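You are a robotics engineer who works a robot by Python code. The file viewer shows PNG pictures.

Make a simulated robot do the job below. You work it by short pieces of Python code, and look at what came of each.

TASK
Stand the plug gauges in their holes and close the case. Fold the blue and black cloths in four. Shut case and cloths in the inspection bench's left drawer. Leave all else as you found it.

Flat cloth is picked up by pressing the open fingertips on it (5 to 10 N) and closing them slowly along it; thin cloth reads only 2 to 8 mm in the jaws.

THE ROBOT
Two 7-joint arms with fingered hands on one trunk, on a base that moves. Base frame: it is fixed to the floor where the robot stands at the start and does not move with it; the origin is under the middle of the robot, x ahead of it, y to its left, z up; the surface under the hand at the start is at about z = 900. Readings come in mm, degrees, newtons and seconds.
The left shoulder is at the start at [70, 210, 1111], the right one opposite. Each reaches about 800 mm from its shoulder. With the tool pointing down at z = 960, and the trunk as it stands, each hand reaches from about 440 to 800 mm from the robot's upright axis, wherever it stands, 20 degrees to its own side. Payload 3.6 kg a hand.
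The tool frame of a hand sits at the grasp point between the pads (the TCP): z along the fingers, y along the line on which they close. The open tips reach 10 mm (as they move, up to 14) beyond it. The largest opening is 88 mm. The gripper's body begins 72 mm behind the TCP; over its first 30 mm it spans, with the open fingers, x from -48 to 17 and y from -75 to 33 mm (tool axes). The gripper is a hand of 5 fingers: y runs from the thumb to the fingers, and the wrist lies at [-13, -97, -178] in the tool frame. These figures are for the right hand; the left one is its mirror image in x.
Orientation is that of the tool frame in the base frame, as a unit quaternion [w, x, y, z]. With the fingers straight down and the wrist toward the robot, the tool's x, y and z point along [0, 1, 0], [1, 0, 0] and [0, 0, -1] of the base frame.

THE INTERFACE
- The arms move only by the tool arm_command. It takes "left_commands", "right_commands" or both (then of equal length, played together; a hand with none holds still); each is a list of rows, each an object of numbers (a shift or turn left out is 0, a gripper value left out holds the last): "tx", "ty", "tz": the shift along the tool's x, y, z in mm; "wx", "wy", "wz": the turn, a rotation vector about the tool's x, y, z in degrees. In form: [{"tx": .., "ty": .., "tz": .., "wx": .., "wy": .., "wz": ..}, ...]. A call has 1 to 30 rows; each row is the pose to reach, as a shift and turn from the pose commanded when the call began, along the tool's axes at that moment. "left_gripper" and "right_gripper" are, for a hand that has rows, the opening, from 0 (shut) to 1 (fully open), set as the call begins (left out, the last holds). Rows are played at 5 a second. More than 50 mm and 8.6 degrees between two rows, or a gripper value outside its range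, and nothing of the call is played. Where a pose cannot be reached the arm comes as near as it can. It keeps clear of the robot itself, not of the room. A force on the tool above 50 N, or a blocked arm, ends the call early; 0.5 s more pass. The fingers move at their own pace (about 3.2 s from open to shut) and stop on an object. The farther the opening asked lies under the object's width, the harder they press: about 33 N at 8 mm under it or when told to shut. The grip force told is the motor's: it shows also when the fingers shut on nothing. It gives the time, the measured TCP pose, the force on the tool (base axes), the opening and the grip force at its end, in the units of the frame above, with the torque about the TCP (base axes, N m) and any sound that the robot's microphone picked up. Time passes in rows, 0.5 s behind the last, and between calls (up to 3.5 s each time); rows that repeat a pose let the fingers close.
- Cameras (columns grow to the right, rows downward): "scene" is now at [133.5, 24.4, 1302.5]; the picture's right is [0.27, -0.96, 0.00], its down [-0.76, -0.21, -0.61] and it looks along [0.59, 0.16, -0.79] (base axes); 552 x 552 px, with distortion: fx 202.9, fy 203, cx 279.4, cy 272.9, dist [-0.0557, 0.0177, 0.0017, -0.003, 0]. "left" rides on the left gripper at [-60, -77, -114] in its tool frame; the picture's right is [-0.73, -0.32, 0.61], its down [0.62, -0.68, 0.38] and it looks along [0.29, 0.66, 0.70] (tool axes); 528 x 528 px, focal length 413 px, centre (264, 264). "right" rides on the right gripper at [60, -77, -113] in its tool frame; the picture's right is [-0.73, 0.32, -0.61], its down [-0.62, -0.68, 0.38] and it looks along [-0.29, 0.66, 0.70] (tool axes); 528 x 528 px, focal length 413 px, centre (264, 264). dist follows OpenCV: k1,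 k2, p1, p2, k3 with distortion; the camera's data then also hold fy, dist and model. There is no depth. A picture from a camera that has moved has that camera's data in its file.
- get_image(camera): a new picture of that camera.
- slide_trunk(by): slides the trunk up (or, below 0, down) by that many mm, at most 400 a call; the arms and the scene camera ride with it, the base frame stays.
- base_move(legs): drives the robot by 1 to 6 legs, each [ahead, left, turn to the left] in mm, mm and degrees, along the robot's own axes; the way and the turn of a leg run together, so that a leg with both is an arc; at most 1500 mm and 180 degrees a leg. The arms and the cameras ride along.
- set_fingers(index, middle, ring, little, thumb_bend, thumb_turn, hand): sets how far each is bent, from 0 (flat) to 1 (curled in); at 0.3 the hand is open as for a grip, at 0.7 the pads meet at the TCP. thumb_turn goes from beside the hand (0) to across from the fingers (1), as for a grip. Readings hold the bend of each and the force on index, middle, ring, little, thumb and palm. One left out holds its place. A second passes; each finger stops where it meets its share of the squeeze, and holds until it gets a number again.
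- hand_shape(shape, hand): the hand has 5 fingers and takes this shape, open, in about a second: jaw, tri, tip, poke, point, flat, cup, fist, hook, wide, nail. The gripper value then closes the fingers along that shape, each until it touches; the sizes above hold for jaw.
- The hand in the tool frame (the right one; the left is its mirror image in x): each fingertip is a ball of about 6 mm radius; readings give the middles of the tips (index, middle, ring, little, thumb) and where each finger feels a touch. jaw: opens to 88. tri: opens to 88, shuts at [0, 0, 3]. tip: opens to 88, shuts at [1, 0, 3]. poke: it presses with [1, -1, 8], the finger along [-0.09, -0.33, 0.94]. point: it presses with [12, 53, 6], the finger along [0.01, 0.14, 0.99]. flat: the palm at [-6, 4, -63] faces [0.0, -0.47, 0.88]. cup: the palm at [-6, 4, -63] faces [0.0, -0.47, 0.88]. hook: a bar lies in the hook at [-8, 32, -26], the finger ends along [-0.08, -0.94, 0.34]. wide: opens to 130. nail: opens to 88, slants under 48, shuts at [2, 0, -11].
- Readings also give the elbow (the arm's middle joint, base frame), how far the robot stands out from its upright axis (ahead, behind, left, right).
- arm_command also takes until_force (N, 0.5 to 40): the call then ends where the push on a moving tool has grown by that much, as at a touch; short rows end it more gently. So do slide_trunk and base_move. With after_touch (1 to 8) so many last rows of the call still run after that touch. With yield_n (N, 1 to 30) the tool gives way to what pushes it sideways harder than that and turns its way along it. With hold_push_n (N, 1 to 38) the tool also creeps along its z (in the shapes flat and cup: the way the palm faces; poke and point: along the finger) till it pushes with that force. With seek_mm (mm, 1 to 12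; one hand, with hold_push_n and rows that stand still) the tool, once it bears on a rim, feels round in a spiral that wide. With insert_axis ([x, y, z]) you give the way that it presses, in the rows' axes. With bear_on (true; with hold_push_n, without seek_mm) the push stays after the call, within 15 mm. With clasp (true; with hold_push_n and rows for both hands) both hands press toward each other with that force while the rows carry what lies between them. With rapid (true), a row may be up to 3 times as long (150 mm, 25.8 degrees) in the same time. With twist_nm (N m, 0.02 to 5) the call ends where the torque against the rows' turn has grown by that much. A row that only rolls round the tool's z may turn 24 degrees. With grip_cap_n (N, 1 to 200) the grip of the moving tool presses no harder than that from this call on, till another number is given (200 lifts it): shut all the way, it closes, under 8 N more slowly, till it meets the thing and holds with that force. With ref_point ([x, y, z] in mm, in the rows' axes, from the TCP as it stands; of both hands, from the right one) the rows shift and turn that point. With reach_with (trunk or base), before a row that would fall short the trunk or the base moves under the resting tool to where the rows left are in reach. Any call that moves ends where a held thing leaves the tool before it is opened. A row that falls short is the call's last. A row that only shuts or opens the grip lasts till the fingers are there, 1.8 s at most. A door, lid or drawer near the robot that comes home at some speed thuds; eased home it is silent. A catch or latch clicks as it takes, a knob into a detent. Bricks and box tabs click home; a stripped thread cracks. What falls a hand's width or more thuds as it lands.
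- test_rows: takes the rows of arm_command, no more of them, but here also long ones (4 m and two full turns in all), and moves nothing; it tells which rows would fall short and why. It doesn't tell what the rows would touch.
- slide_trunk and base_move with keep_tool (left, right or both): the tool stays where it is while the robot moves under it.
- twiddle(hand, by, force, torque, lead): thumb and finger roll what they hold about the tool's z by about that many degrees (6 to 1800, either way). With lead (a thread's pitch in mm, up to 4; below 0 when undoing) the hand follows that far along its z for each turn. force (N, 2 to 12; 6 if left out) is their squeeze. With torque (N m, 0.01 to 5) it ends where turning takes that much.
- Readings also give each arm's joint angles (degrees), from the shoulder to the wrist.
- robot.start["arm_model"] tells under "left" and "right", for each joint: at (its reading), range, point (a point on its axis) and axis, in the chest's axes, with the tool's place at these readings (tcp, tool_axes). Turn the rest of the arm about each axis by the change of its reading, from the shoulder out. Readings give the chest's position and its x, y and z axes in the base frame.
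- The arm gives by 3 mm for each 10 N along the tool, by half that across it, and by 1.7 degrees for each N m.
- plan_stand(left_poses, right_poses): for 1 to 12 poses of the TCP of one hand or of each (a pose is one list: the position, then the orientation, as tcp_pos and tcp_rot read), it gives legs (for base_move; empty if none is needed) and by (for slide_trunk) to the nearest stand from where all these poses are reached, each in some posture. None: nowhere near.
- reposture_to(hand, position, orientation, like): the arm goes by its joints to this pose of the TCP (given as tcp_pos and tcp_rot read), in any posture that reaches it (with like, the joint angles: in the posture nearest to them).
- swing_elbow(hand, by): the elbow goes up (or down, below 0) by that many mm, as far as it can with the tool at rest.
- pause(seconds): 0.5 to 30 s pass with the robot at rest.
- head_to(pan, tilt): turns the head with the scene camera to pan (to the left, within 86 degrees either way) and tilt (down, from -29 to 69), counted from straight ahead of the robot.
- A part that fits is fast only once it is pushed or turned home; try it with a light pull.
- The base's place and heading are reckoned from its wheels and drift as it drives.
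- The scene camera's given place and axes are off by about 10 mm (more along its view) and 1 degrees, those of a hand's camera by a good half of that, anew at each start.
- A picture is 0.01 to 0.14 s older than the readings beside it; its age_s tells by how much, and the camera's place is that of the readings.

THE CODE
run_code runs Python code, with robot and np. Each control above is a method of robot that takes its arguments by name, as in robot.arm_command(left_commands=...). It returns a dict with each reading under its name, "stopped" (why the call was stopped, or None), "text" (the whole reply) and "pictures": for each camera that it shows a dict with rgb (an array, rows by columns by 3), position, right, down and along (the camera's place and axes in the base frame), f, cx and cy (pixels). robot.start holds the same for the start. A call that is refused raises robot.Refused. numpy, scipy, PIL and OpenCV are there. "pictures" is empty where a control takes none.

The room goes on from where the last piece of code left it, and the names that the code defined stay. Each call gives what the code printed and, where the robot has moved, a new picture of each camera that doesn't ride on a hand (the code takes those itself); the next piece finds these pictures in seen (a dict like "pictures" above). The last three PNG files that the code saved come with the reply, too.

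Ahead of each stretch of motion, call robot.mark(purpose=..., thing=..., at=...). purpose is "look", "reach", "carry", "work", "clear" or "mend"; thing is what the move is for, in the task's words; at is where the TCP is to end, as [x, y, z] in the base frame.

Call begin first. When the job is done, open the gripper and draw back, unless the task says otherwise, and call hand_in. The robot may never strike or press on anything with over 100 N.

Request:
begin()

```text
The code runs in /workdir/runs/start0.
clock: 0.0
left_tcp_pos: [417.2, 387.4, 1080.8]
left_tcp_rot: [0.0, 0.706, 0.708, 0.0]
left_contact_force: [0.0, 0.0, 0.0]
left_ft_torque: [0.0, 0.0, 0.0]
left_finger_gap: 87.8
left_grip_force: 0.1
left_shape: jaw
left_bend: [0.3, 0.3, 0.3, 0.3, 0.3, 0.97]
left_finger forces: [0.0, 0.0, 0.0, 0.0, 0.0, 0.0]
left_fingertips: [[-4.9, 49.0, 1.9], [9.1, 49.7, 3.1], [23.6, 50.4, 0.2], [35.8, 48.2, -16.4], [0.3, -49.7, 1.5]]
left_joint angles: [30.6, 106.0, -9.7, 121.2, 95.6, -68.0, 29.7]
left_elbow: [54.0, 507.0, 1194.0]
right_tcp_pos: [471.4, 51.5, 1080.7]
right_tcp_rot: [-0.001, 0.707, 0.707, -0.001]
right_contact_force: [0.0, 0.0, 0.0]
right_ft_torque: [0.0, 0.0, 0.0]
right_finger_gap: 87.8
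right_grip_force: 0.1
right_shape: jaw
right_bend: [0.3, 0.3, 0.3, 0.3, 0.3, 0.97]
right_finger forces: [0.0, 0.0, 0.0, 0.0, 0.0, 0.0]
right_fingertips: [[6.0, 49.4, 2.1], [-8.8, 50.2, 3.5], [-23.1, 50.3, 0.2], [-36.1, 48.3, -15.8], [0.1, -50.7, 1.2]]
right_joint angles: [138.0, 9.1, -113.1, 103.0, -83.6, 67.0, -89.6]
right_elbow: [284.0, -232.0, 1332.0]
trunk travel left (down, up): [-647.0, 293.0]
robot x, y, heading: [-5.2, -0.1, -0.2]
stands out: [540.0, 270.0, 580.0, 290.0]
chest position: [2.2, 1.8, 1111.0]
chest axes: [[1.0, -0.0001, -0.002], [0.0001, 1.0, -0.0016], [0.002, 0.0016, 1.0]]
head pan, tilt: [15.4, 52.4]
at 0 s; pictures: scene
```

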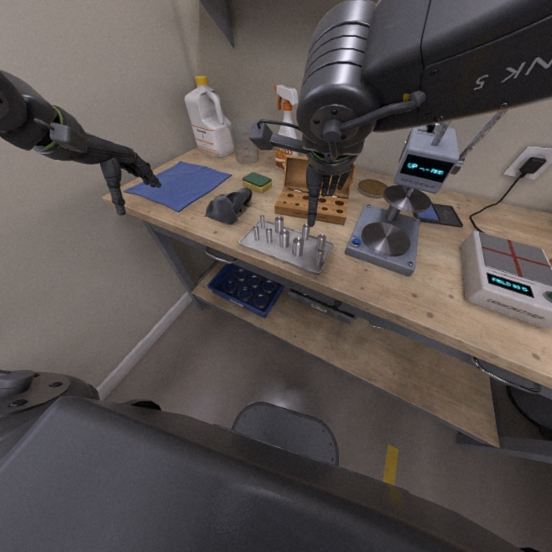

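```python
from PIL import Image
import cv2, json
def save(p,name,scale=2,crop=None):
    im=Image.fromarray(np.asarray(p['rgb']).astype(np.uint8))
    if crop: im=im.crop(crop)
    im=im.resize((int(im.width*scale),int(im.height*scale)),Image.LANCZOS)
    im.save(name)
print(robot.start.keys())
print({k:v for k,v in robot.start['pictures']['scene'].items() if k!='rgb'})
r=robot.get_image(camera='left'); print(r.keys()); L0=r['pictures']['left']
r=robot.get_image(camera='right'); R0=r['pictures']['right']
S0=robot.start['pictures']['scene']
save(L0,'l0.png'); save(R0,'r0.png'); save(S0,'s0.png',4,(100,60,400,340))
print({k:v for k,v in L0.items() if k!='rgb'})
print({k:v for k,v in R0.items() if k!='rgb'})
print(json.dumps(robot.start['arm_model'],default=str))
```

```text
dict_keys(['stopped', 'text', 'clock', 'left_tcp_pos', 'left_tcp_rot', 'left_contact_force', 'left_ft_torque', 'left_finger_gap', 'left_grip_force', 'left_shape', 'left_bend', 'left_finger forces', 'left_fingertips', 'left_joint angles', 'left_elbow', 'right_tcp_pos', 'right_tcp_rot', 'right_contact_force', 'right_ft_torque', 'right_finger_gap', 'right_grip_force', 'right_shape', 'right_bend', 'right_finger forces', 'right_fingertips', 'right_joint angles', 'right_elbow', 'trunk travel left (down, up)', 'robot x, y, heading', 'stands out', 'chest position', 'chest axes', 'head pan, tilt', 'pictures', 'arm_model'])
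{'position': array([ 133.5,   24.4, 1302.5]), 'right': array([ 0.2654, -0.9641,  0.001 ]), 'down': array([-0.7648, -0.2112, -0.6087]), 'along': array([ 0.5871,  0.1607, -0.7934]), 'f': 202.9, 'cx': 279.4, 'cy': 272.9, 'fy': 203.0, 'dist': array([-0.0557,  0.0177,  0.0017, -0.003 ,  0.    ]), 'model': 'radial', 'age_s': 0.038}
dict_keys(['stopped', 'text', 'taken', 'pictures'])
{'position': array([ 340.4,  327.7, 1194.8]), 'right': array([-0.3199, -0.7265, -0.6081]), 'down': array([-0.6821,  0.6221, -0.3843]), 'along': array([ 0.6576,  0.2919, -0.6945]), 'f': 412.7, 'cx': 264.0, 'cy': 264.0, 'age_s': 0.048}
{'position': array([ 393.9,  111.2, 1194.2]), 'right': array([ 0.3232, -0.7259,  0.6072]), 'down': array([-0.6809, -0.6239, -0.3835]), 'along': array([ 0.6572, -0.2895, -0.6959]), 'f': 412.7, 'cx': 264.0, 'cy': 264.0, 'age_s': 0.042}
{"left": {"at": [30.62, 105.96, -9.75, 121.17, 95.63, -68.03, 29.65], "range": [[-66.0, 170.0], [-23.0, 147.0], [-147.0, 147.0], [2.0, 144.0], [-164.0, 164.0], [-81.0, 81.0], [-172.0, 172.0]], "point": [[67.8, 140.6, 0.5], [67.8, 208.5, 0.6], [54.9, 296.9, 22.5], [51.8, 504.7, 84.2], [143.3, 486.6, 113.1], [315.3, 395.9, 150.4], [348.6, 396.1, 106.6]], "axis": [[0.0, -1.0, -0.0016], [0.8596, -0.0008, 0.511], [0.1405, -0.9611, -0.2379], [0.3386, 0.2724, -0.9006], [-0.8688, 0.458, -0.1881], [-0.3927, -0.8688, -0.3016], [-0.6047, -0.0031, 0.7964]], "slides": [false, false, false, false, false, false, false], "tcp": [412.9, 383.9, -27.1], "tool_axes": [[-0.0015, 1.0, 0.0028], [1.0, 0.0015, 0.0037], [0.0037, 0.0028, -1.0]]}, "right": {"at": [137.99, 9.12, -113.08, 103.02, -83.59, 67.01, -89.55], "range": [[-66.0, 170.0], [-23.0, 147.0], [-147.0, 147.0], [2.0, 144.0], [-164.0, 164.0], [-81.0, 81.0], [-172.0, 172.0]], "point": [[67.8, -144.2, 0.0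], [67.8, -212.1, -0.1], [128.5, -226.8, 67.6], [281.4, -234.6, 220.9], [324.1, -147.3, 211.5], [369.8, 35.1, 149.5], [403.0, 35.2, 105.6]], "axis": [[0.0, -1.0, -0.0016], [0.7444, 0.0011, -0.6678], [0.6593, -0.1596, 0.7347], [-0.6433, 0.386, 0.6612], [0.2306, 0.9212, -0.3134], [-0.7973, -0.0057, -0.6035], [0.6035, 0.0017, -0.7973]], "slides": [false, false, false, false, false, false, false], "tcp": [467.1, 48.1, -28.1], "tool_axes": [[0.0007, 1.0, 0.0026], [1.0, -0.0007, 0.0021], [0.0021, 0.0026, -1.0]]}}
at 0 s; pictures: l0.png, r0.png, s0.png
```

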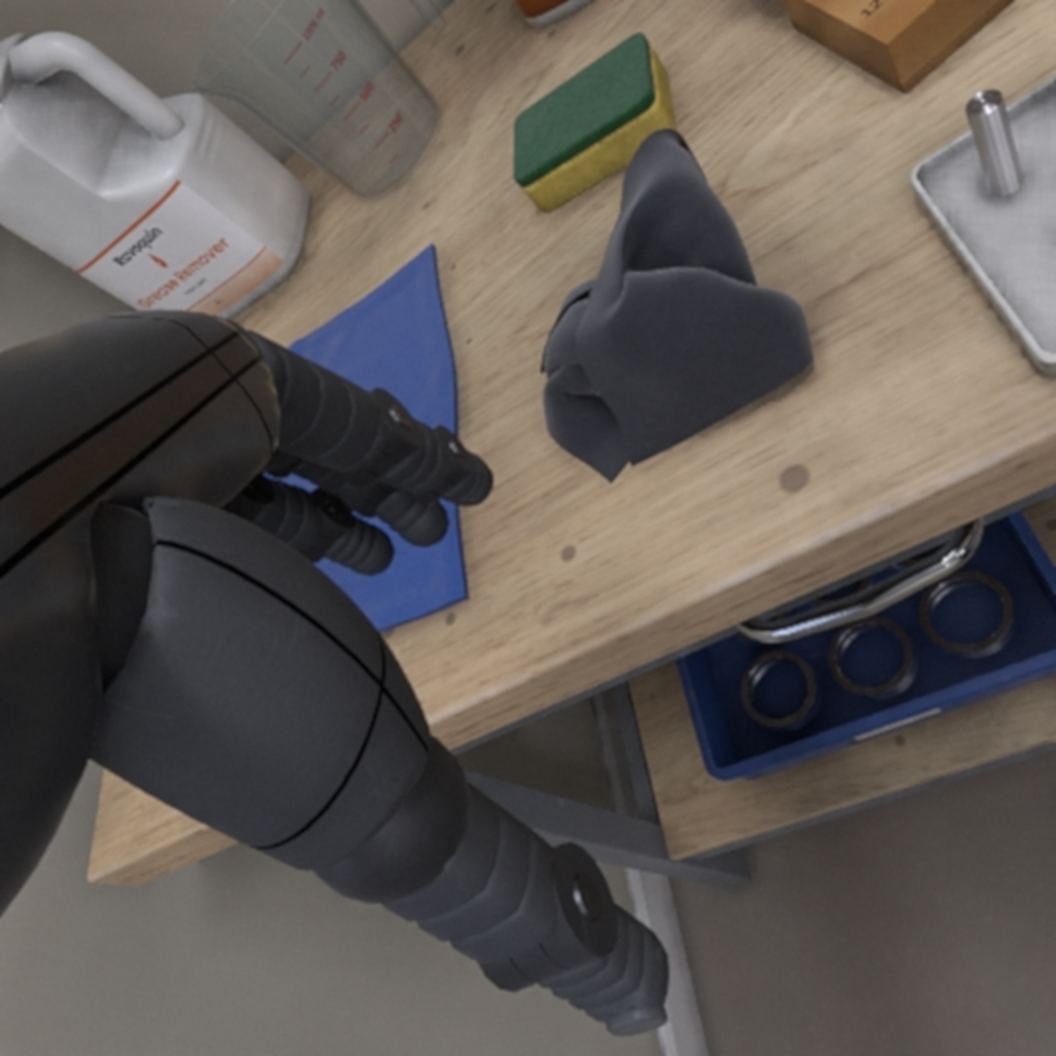

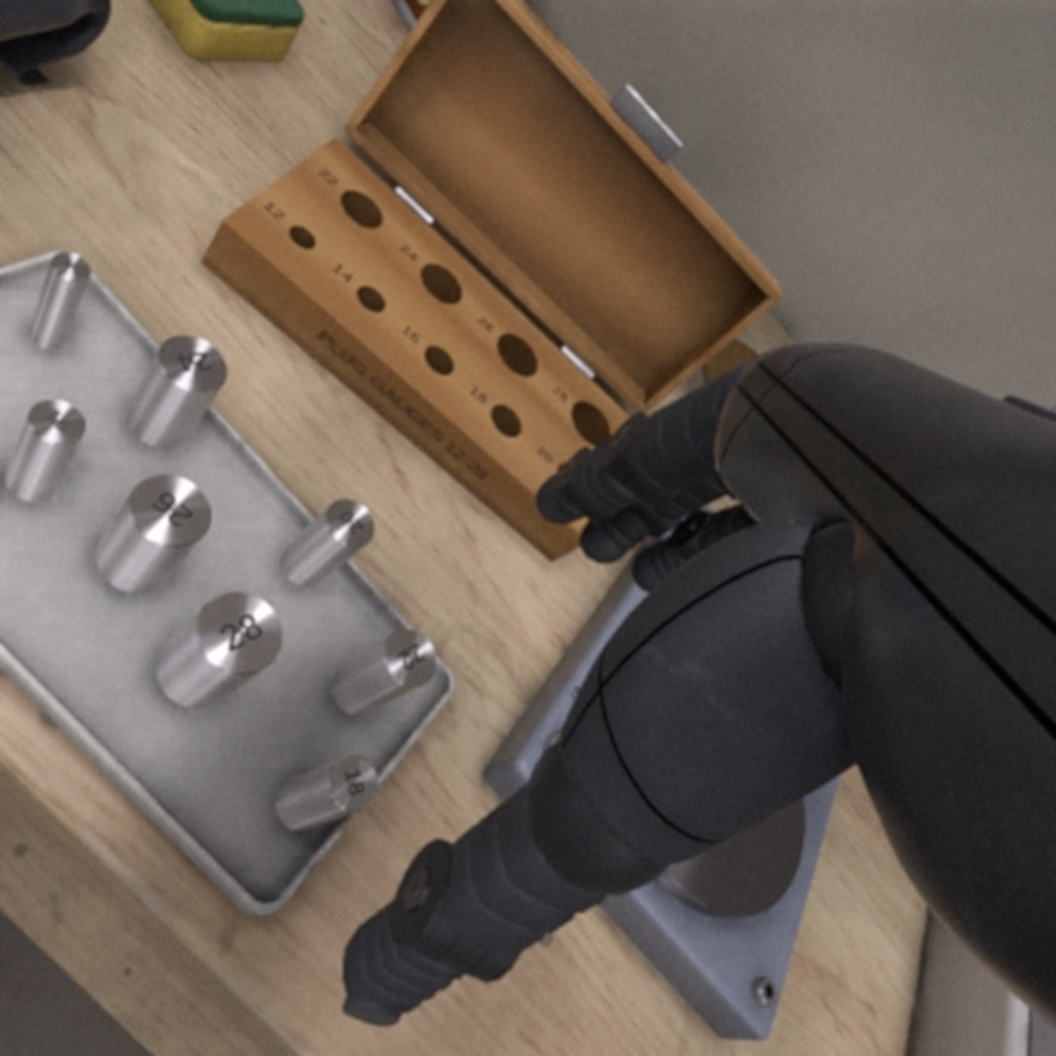

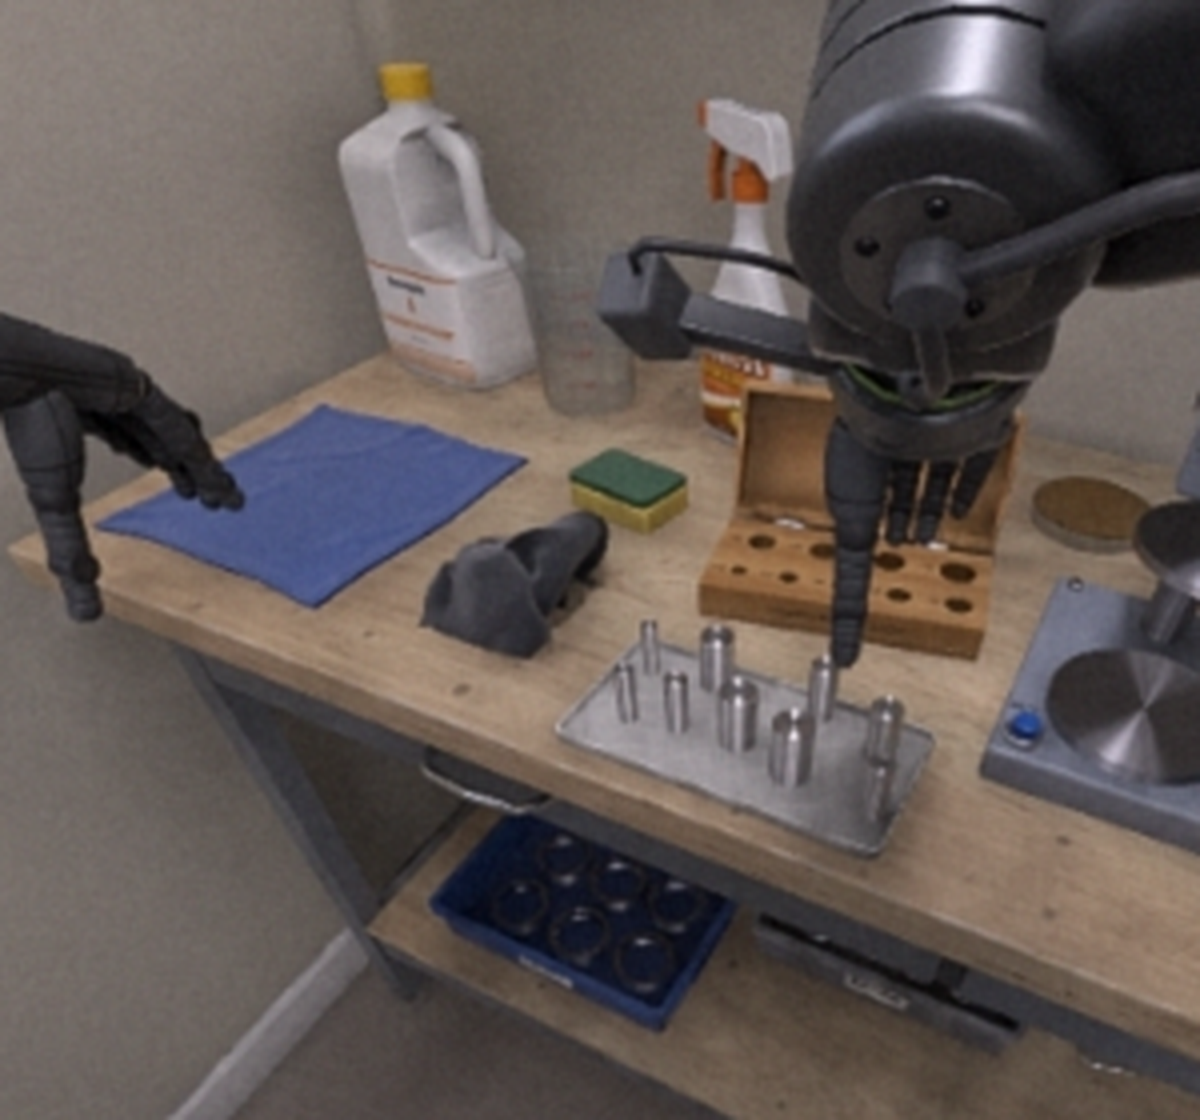

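```python
from scipy.spatial.transform import Rotation as Rot
from scipy.optimize import least_squares
from PIL import ImageDraw
np.set_printoptions(precision=1,suppress=True,linewidth=160)
def snap(cam,n=6):
    ps=[robot.get_image(camera=cam)['pictures'][cam] for i in range(n)]
    p=dict(ps[-1]); p['rgb']=np.mean([q['rgb'].astype(float) for q in ps],axis=0).round().astype(np.uint8)
    return p
def camR(p): return np.array([p['right'],p['down'],p['along']],float)
def proj(p,X):
    X=np.atleast_2d(np.asarray(X,float))
    c=(X-np.asarray(p['position']))@camR(p).T
    x=c[:,0]/c[:,2]; y=c[:,1]/c[:,2]
    if 'dist' in p and p['dist'] is not None:
        k1,k2,p1,p2,k3=p['dist']; r2=x*x+y*y
        rad=1+k1*r2+k2*r2*r2+k3*r2**3
        x,y=x*rad+2*p1*x*y+p2*(r2+2*x*x), y*rad+p1*(r2+2*y*y)+2*p2*x*y
    return np.stack([p['f']*x+p['cx'],p.get('fy',p['f'])*y+p['cy']],1)
def ray(p,u,v):
    x=(u-p['cx'])/p['f']; y=(v-p['cy'])/p.get('fy',p['f'])
    if 'dist' in p and p['dist'] is not None:
        k1,k2,p1,p2,k3=p['dist']; x0,y0=x,y
        for i in range(30):
            r2=x*x+y*y; rad=1+k1*r2+k2*r2*r2+k3*r2**3
            x=(x0-(2*p1*x*y+p2*(r2+2*x*x)))/rad; y=(y0-(p1*(r2+2*y*y)+2*p2*x*y))/rad
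    d=camR(p).T@np.array([x,y,1.]); return d/np.linalg.norm(d)
def onz(p,u,v,z):
    d=ray(p,u,v); o=np.asarray(p['position']); return o+d*(z-o[2])/d[2]
def tri(obs):
    A=np.zeros((3,3)); b=np.zeros(3)
    for p,u,v in obs:
        d=ray(p,u,v); M=np.eye(3)-np.outer(d,d); A+=M; b+=M@np.asarray(p['position'])
    X=np.linalg.solve(A,b)
    return X,[float(np.linalg.norm(np.cross(X-np.asarray(p['position']),ray(p,u,v)))) for p,u,v in obs]
def ortho(p,z,x0,x1,y0,y1,s=2,name=None,grid=50):
    # picture: up = +x, left = +y
    xs=x1-(np.arange(int((x1-x0)*s))+.5)/s; ys=y1-(np.arange(int((y1-y0)*s))+.5)/s
    X,Y=np.meshgrid(xs,ys,indexing='ij')
    P=np.stack([X.ravel(),Y.ravel(),np.full(X.size,z)],1)
    uv=proj(p,P)-0.5
    front=((P-np.asarray(p['position']))@np.asarray(p['along']))>1
    uv[~front]=-10
    im=cv2.remap(np.asarray(p['rgb']),uv[:,0].reshape(X.shape).astype(np.float32),uv[:,1].reshape(X.shape).astype(np.float32),cv2.INTER_CUBIC)
    I=Image.fromarray(im); d=ImageDraw.Draw(I,'RGBA')
    if grid:
        for x in np.arange(np.ceil(x0/grid)*grid,x1,grid):
            d.line([(0,(x1-x)*s),(I.width,(x1-x)*s)],fill=(255,255,0,70)); d.text((2,(x1-x)*s),str(int(x)),fill=(255,0,0,255))
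        for y in np.arange(np.ceil(y0/grid)*grid,y1,grid):
            d.line([((y1-y)*s,0),((y1-y)*s,I.height)],fill=(255,255,0,70)); d.text(((y1-y)*s+2,2),str(int(y)),fill=(255,0,0,255))
    if name: I.save(name)
    return I
S0=snap('scene',10);L0=snap('left',10);R0=snap('right',10)
ortho(S0,900,250,900,-400,750,1.2,'o1.png')
ortho(L0,900,300,850,100,700,2,'o2.png')
ortho(R0,900,350,750,-150,300,2.5,'o3.png')
```

```text
at 0 s; pictures: o1.png, o2.png, o3.png
```

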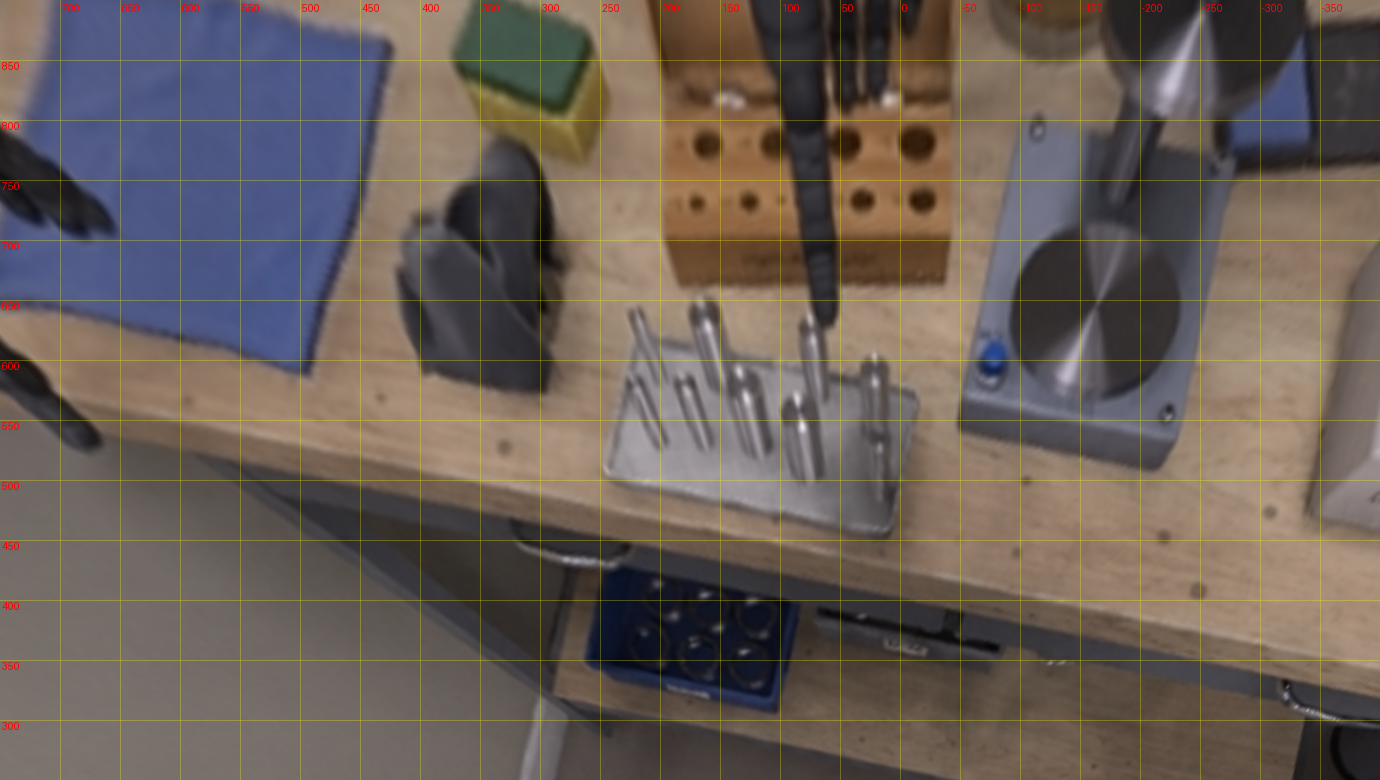

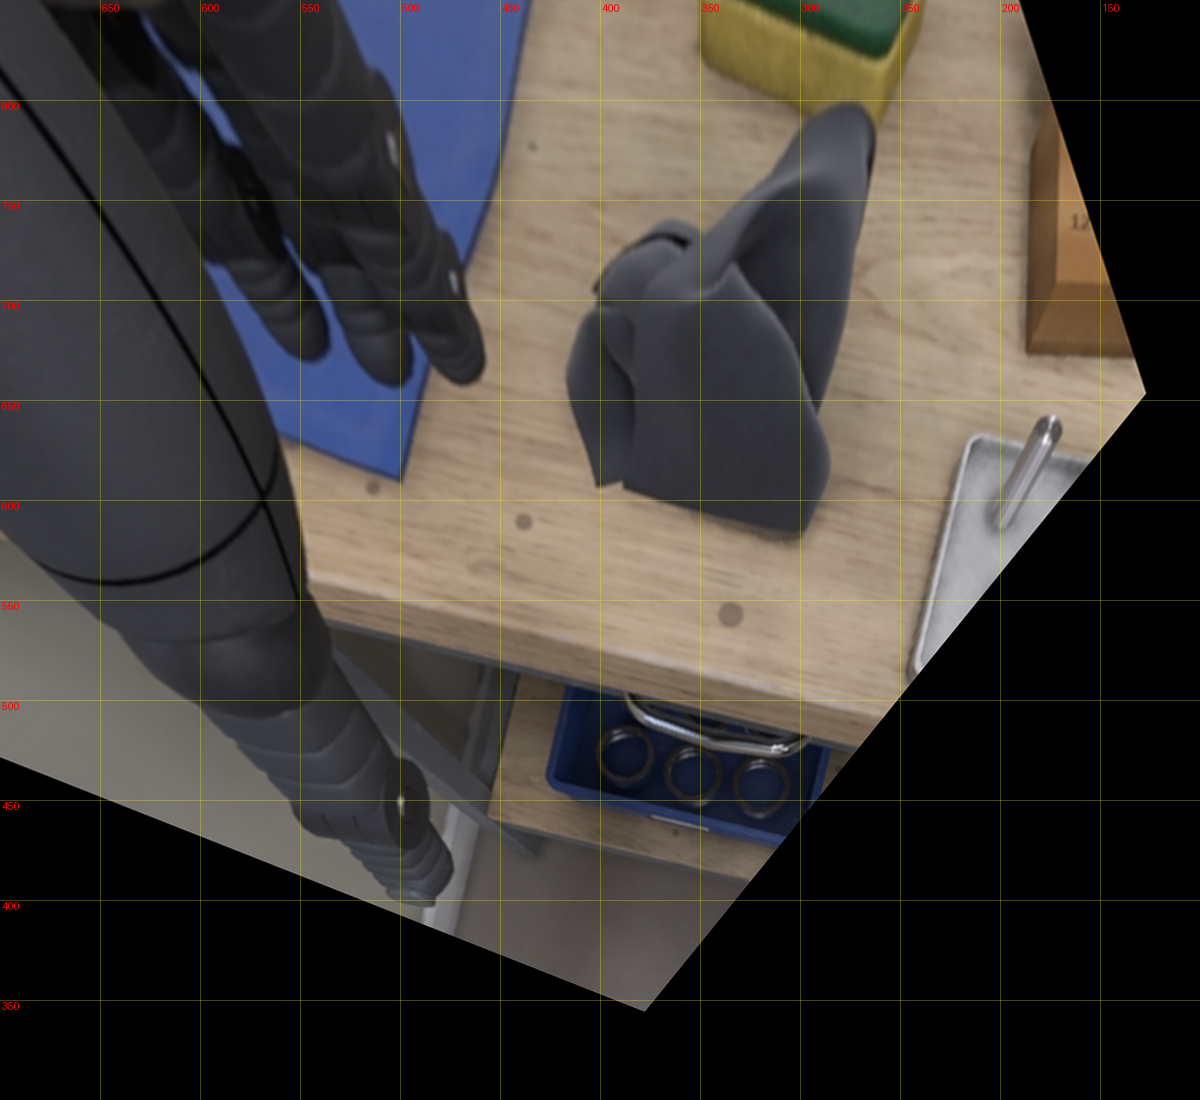

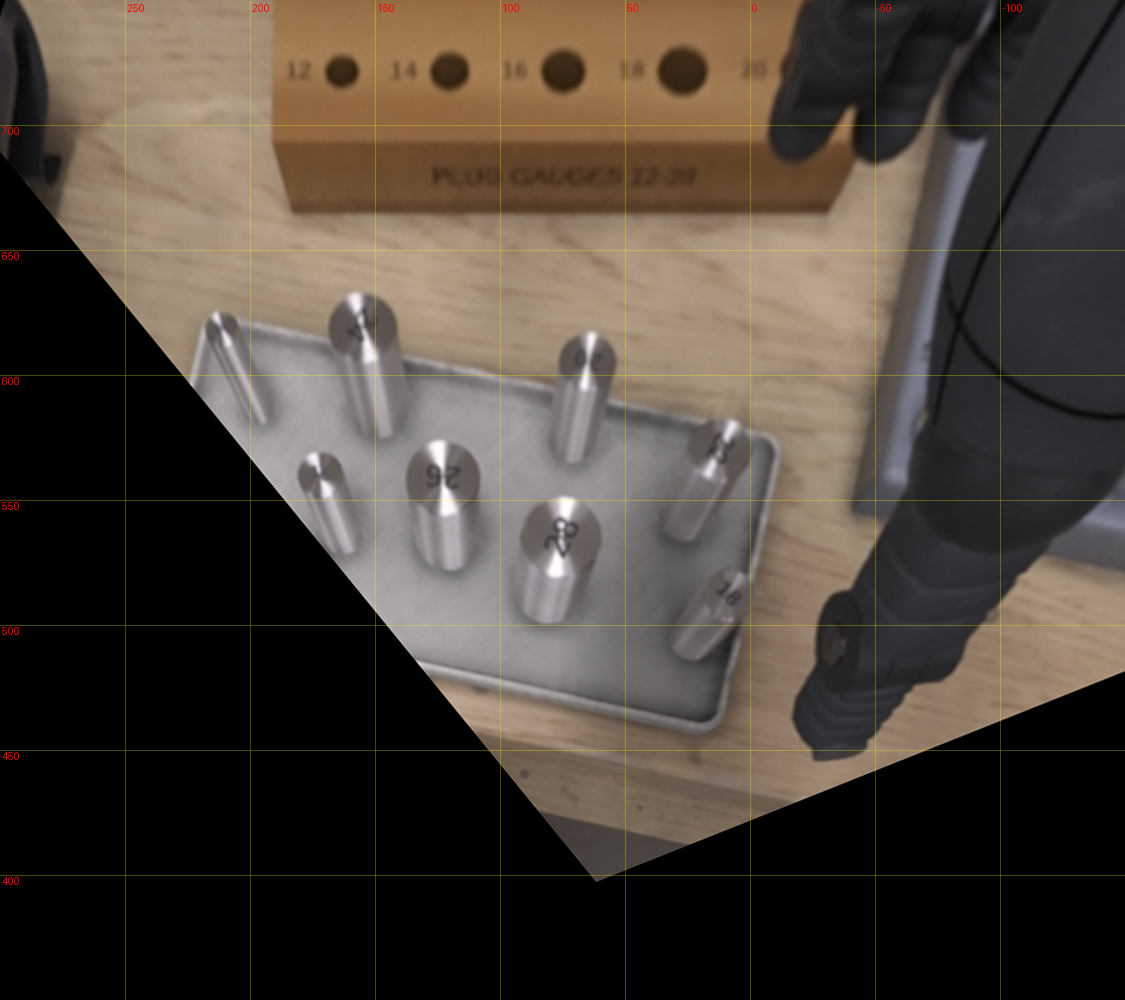

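```python
save(S0,'s0.png',2.2)
save(R0,'r1.png',4,(0,110,250,470))
save(R0,'r2.png',4,(90,0,400,300))
```

```text
at 0 s; pictures: s0.png, r1.png, r2.png
```

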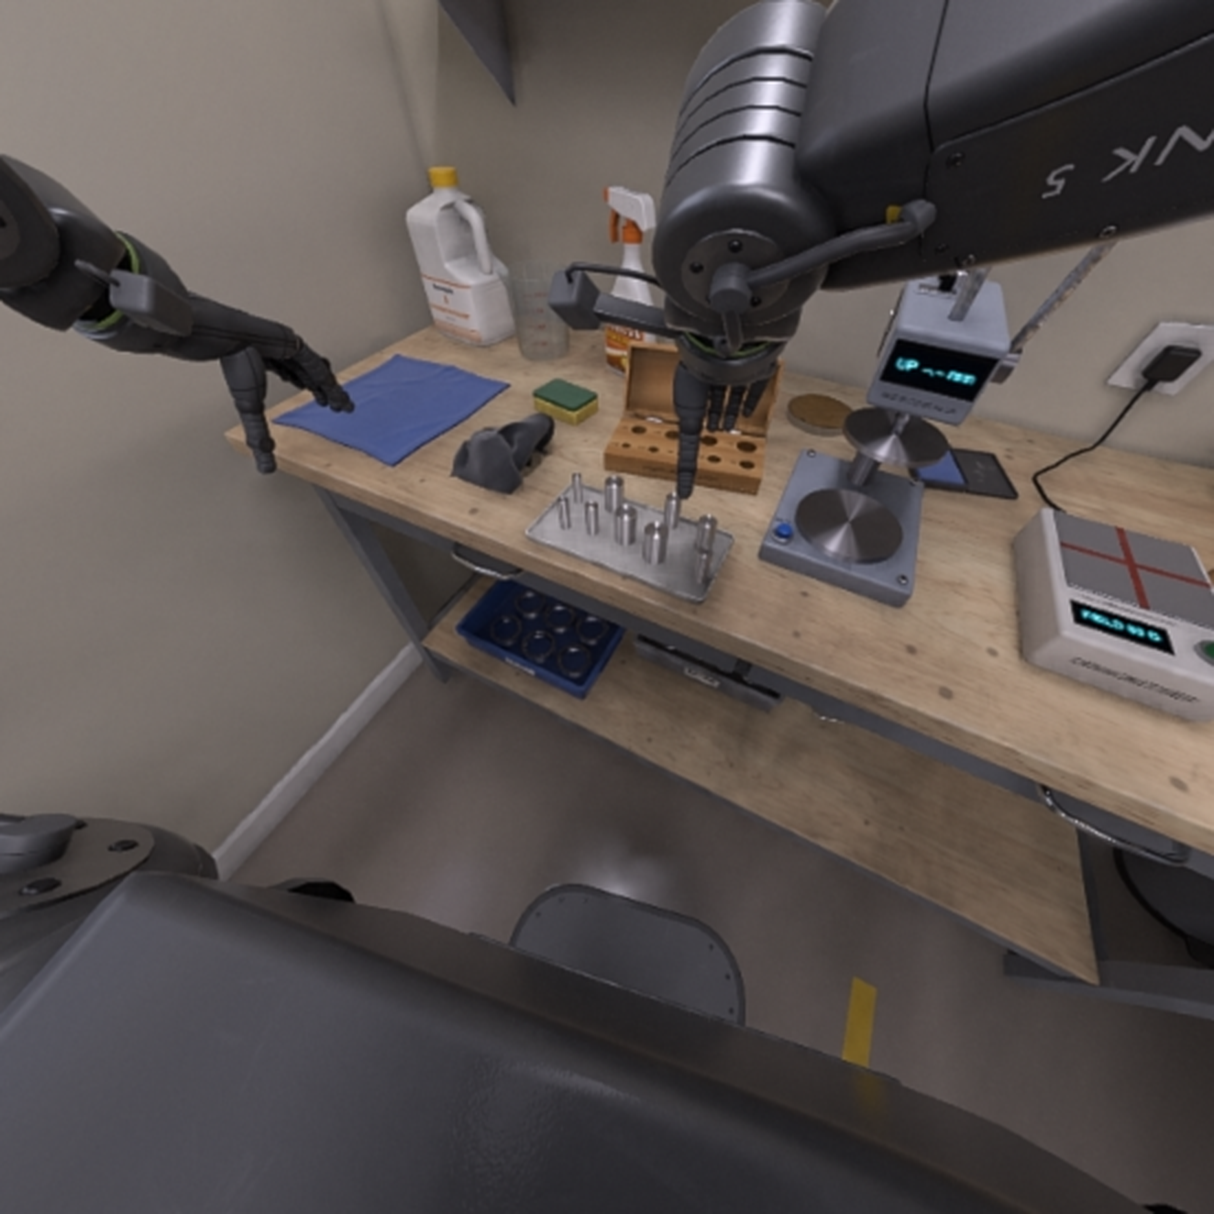

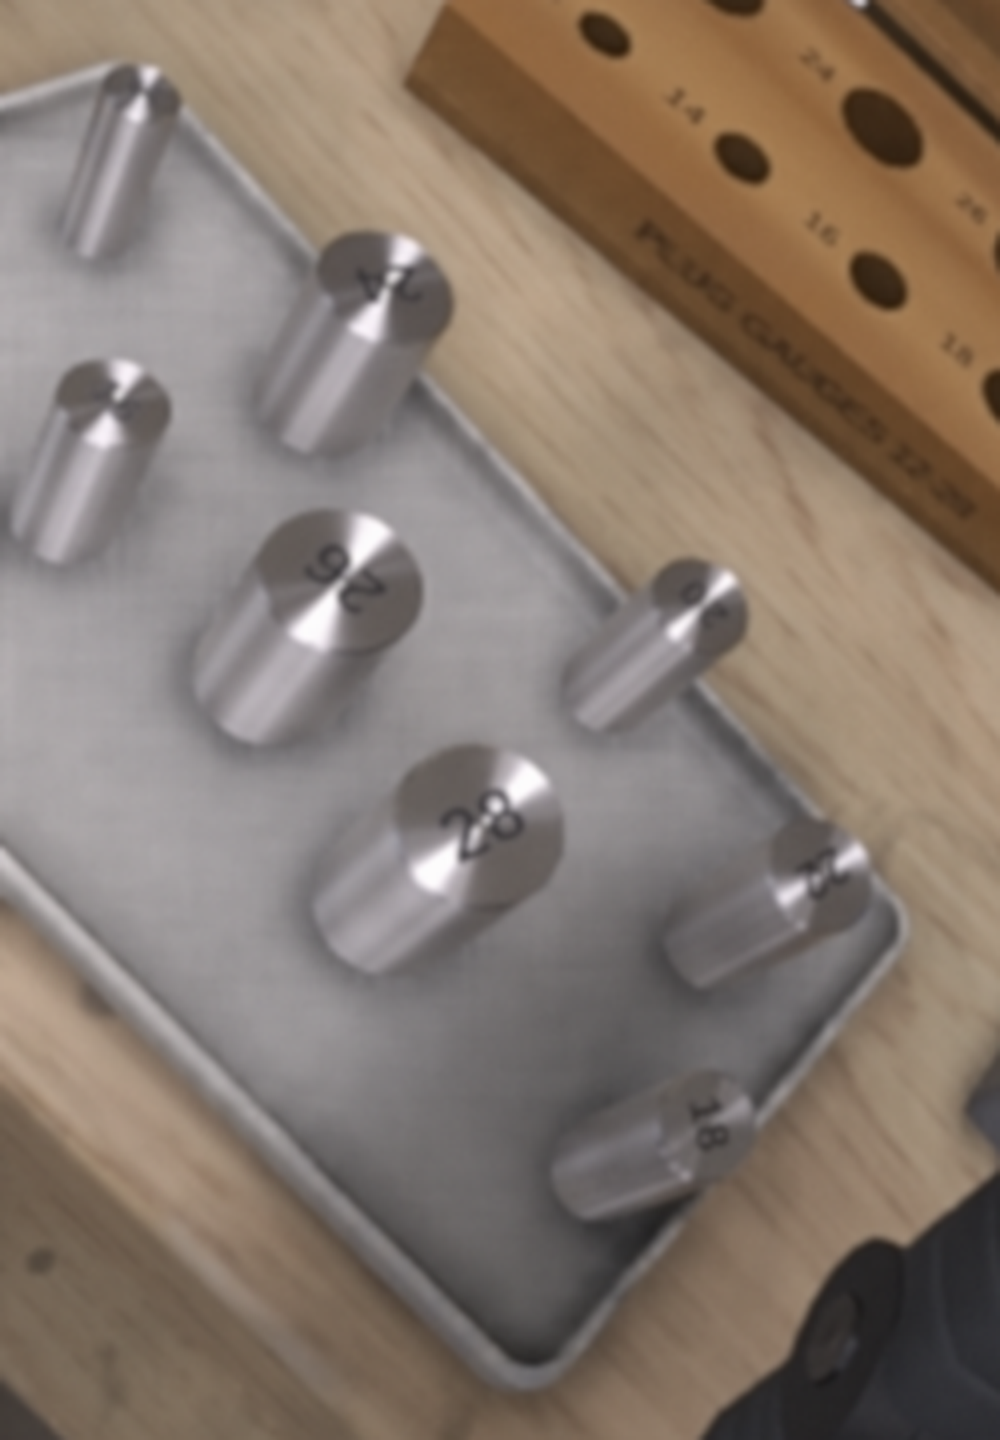

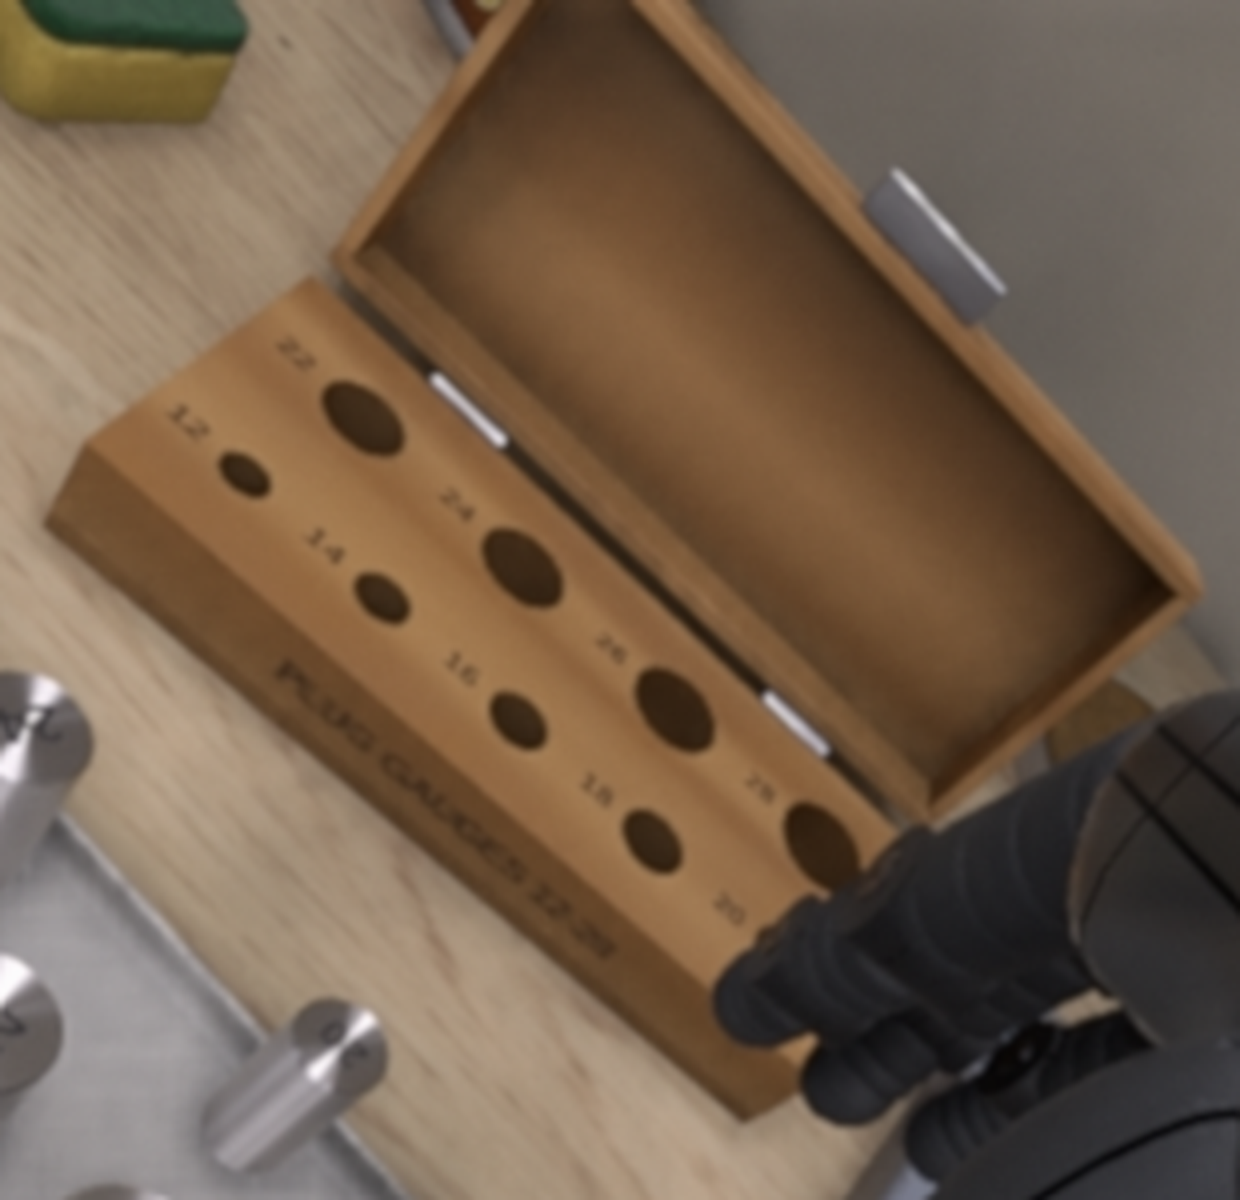

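```python
from scipy.ndimage import map_coordinates, gaussian_filter
from scipy.optimize import minimize
ortho(R0,950,470,630,0,230,5,'o1.png',grid=10)
ortho(R0,928,650,790,-50,200,5,'o2.png',grid=10)
ortho(S0,950,470,630,0,230,5,'o3.png',grid=10)
```

```text
at 0 s; pictures: o1.png, o2.png, o3.png
```

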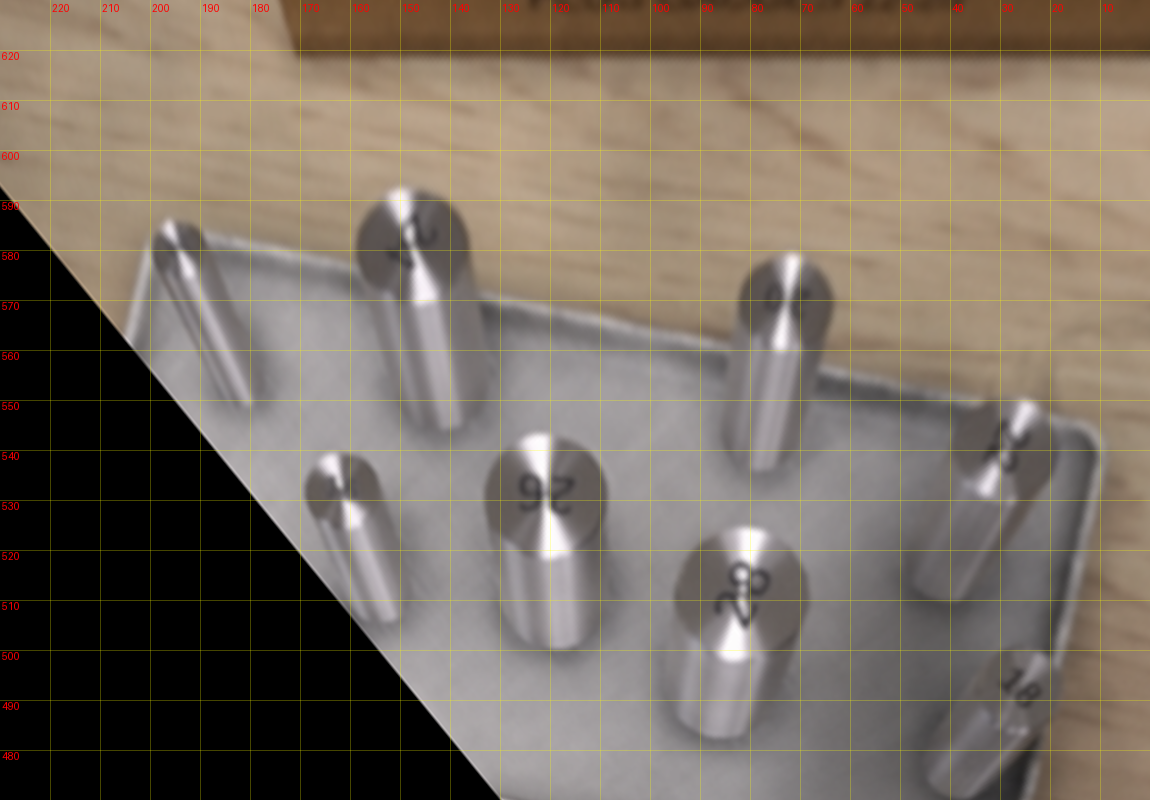

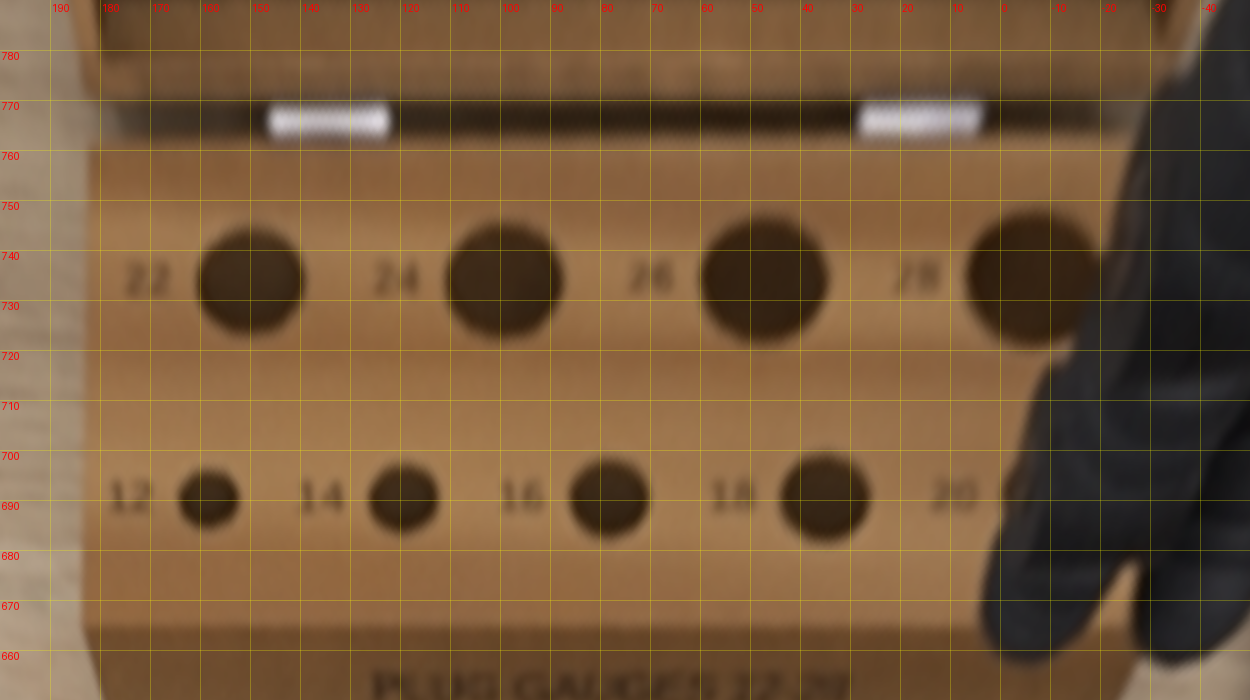

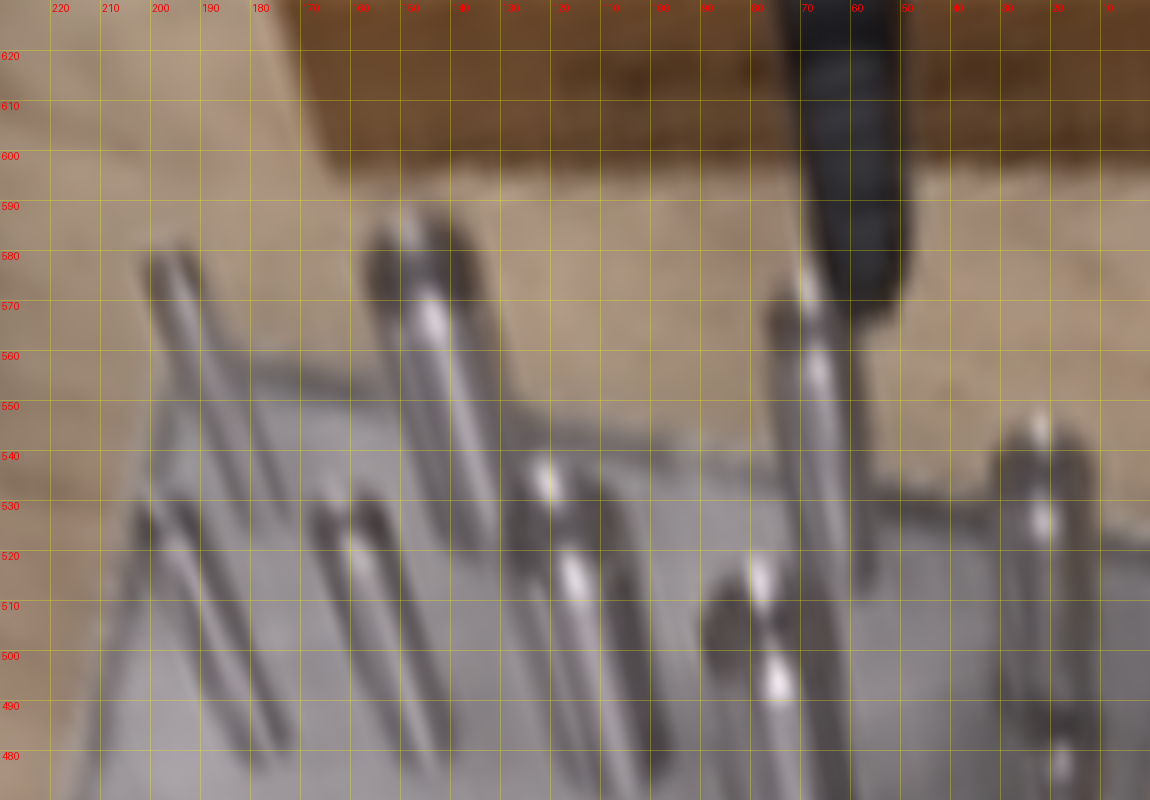

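```python
for nm,(u,v),z in [('skirt1',(428,660),0),('skirt2',(225,880),0),('leg foot',(445,682),0),('bench corner',(226,432),895),('bench edge R',(1214,815),895),('bench edge m',(700,612),895),('back R',(1214,468),895),('back m',(800,372),895),('back L',(425,328),895),('base front',(600,886),250),('base front',(600,886),100),('shelf',(1098,982),200),('shelfL',(424,642),200)]:
    print(nm,onz(S0,u/2.2,v/2.2,z))
def q2R(q): return Rot.from_quat([q[1],q[2],q[3],q[0]]).as_matrix()
def R2q(R):
    q=Rot.from_matrix(R).as_quat(); return [float(q[3]),float(q[0]),float(q[1]),float(q[2])]
RD=np.array([[0,1,0],[1,0,0],[0,0,-1.]]).T
def Rz(a): return Rot.from_euler('z',a,degrees=True).as_matrix()
def Ry(a): return Rot.from_euler('y',a,degrees=True).as_matrix()
def Rx(a): return Rot.from_euler('x',a,degrees=True).as_matrix()
def down(yaw=0,pitch=0,roll=0):
    # pitch>0: fingers point ahead (wrist lower, further back)
    return Rz(yaw)@Rx(roll)@Ry(-pitch)@RD
ST=robot.start
CMD={h:(np.array(ST[h+'_tcp_pos'],float),q2R(ST[h+'_tcp_rot'])) for h in ('left','right')}
def mkrow(P0,R0_,P,R):
    t=R0_.T@(np.asarray(P,float)-P0); w=np.degrees(Rot.from_matrix(R0_.T@R).as_rotvec())
    return dict(tx=float(t[0]),ty=float(t[1]),tz=float(t[2]),wx=float(w[0]),wy=float(w[1]),wz=float(w[2]))
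def test(hand,poses):
    P0,R0_=CMD[hand]
    r=robot.test_rows(**{hand+'_commands':[mkrow(P0,R0_,P,R) for P,R in poses]})
    return r['text']
print(test('right',[([500,20,940],down()),([590,200,940],down()),([700,160,940],down()),([750,150,940],down()),([750,-10,940],down())]))
print(test('left',[([500,200,1000],down()),([590,200,940],down()),([700,160,940],down()),([750,150,940],down()),([750,-10,940],down())]))
ps=[[500,20,935],[590,200,935],[750,150,935],[750,-10,935],[750,150,1000],[500,20,1000]]
print(robot.plan_stand(right_poses=[p+R2q(down()) for p in ps]))
```

```text
skirt1 [688.3 824.7   0. ]
skirt2 [ -26.5 1002.7    0. ]
leg foot [630.1 729.6   0. ]
bench corner [608.8 837.1 895. ]
bench edge R [ 349.4 -460.6  895. ]
bench edge m [444.8   9.4 895. ]
back R [ 951.3 -749.2  895. ]
back m [1084.   -96.8  895. ]
back L [1074.4  728.5  895. ]
base front [205.2  72.5 250. ]
base front [215.4  79.3 100. ]
shelf [ 306.3 -905.   200. ]
shelfL [653.8 743.9 200. ]
right hand would fall short: row 3, 4, 5 (row 3: joint 2 at its end (1 is at the shoulder); short by 102.0 mm and 0.0 degrees; no clear posture reaches the last pose from here; it does with the base 100.0 mm ahead and 0.0 to the left; it does with the tool turned by [21.0, -21.0, 0.0] degrees about the base axes; with reach_with the robot looks for a place from which the rows are in reach)
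right fingertips at the last pose, as now bent (base frame): [[798.0, -6.0, 939.0], [799.0, -20.0, 938.0], [799.0, -34.0, 941.0], [797.0, -47.0, 957.0], [699.0, -11.0, 940.0]]
left hand would fall short: row 3, 4, 5 (row 3: joint 1, 2 at its end (1 is at the shoulder); short by 57.0 mm and 0.0 degrees; no clear posture reaches the last pose from here; it does with the base 71.0 mm ahead and -71.0 to the left; it does with the tool turned by [0.0, -30.0, 0.0] degrees about the base axes; with reach_with the robot looks for a place from which the rows are in reach)
left fingertips at the last pose, as now bent (base frame): [[797.0, -16.0, 939.0], [798.0, -2.0, 938.0], [798.0, 12.0, 941.0], [796.0, 25.0, 957.0], [698.0, -11.0, 940.0]]
{'stopped': None, 'text': 'legs: [[150.0, 375.0, 0.0]]\nby: 0.0', 'legs': [[150.0, 375.0, 0.0]], 'by': 0.0, 'pictures': {}}
at 0 s; pictures: scene
```

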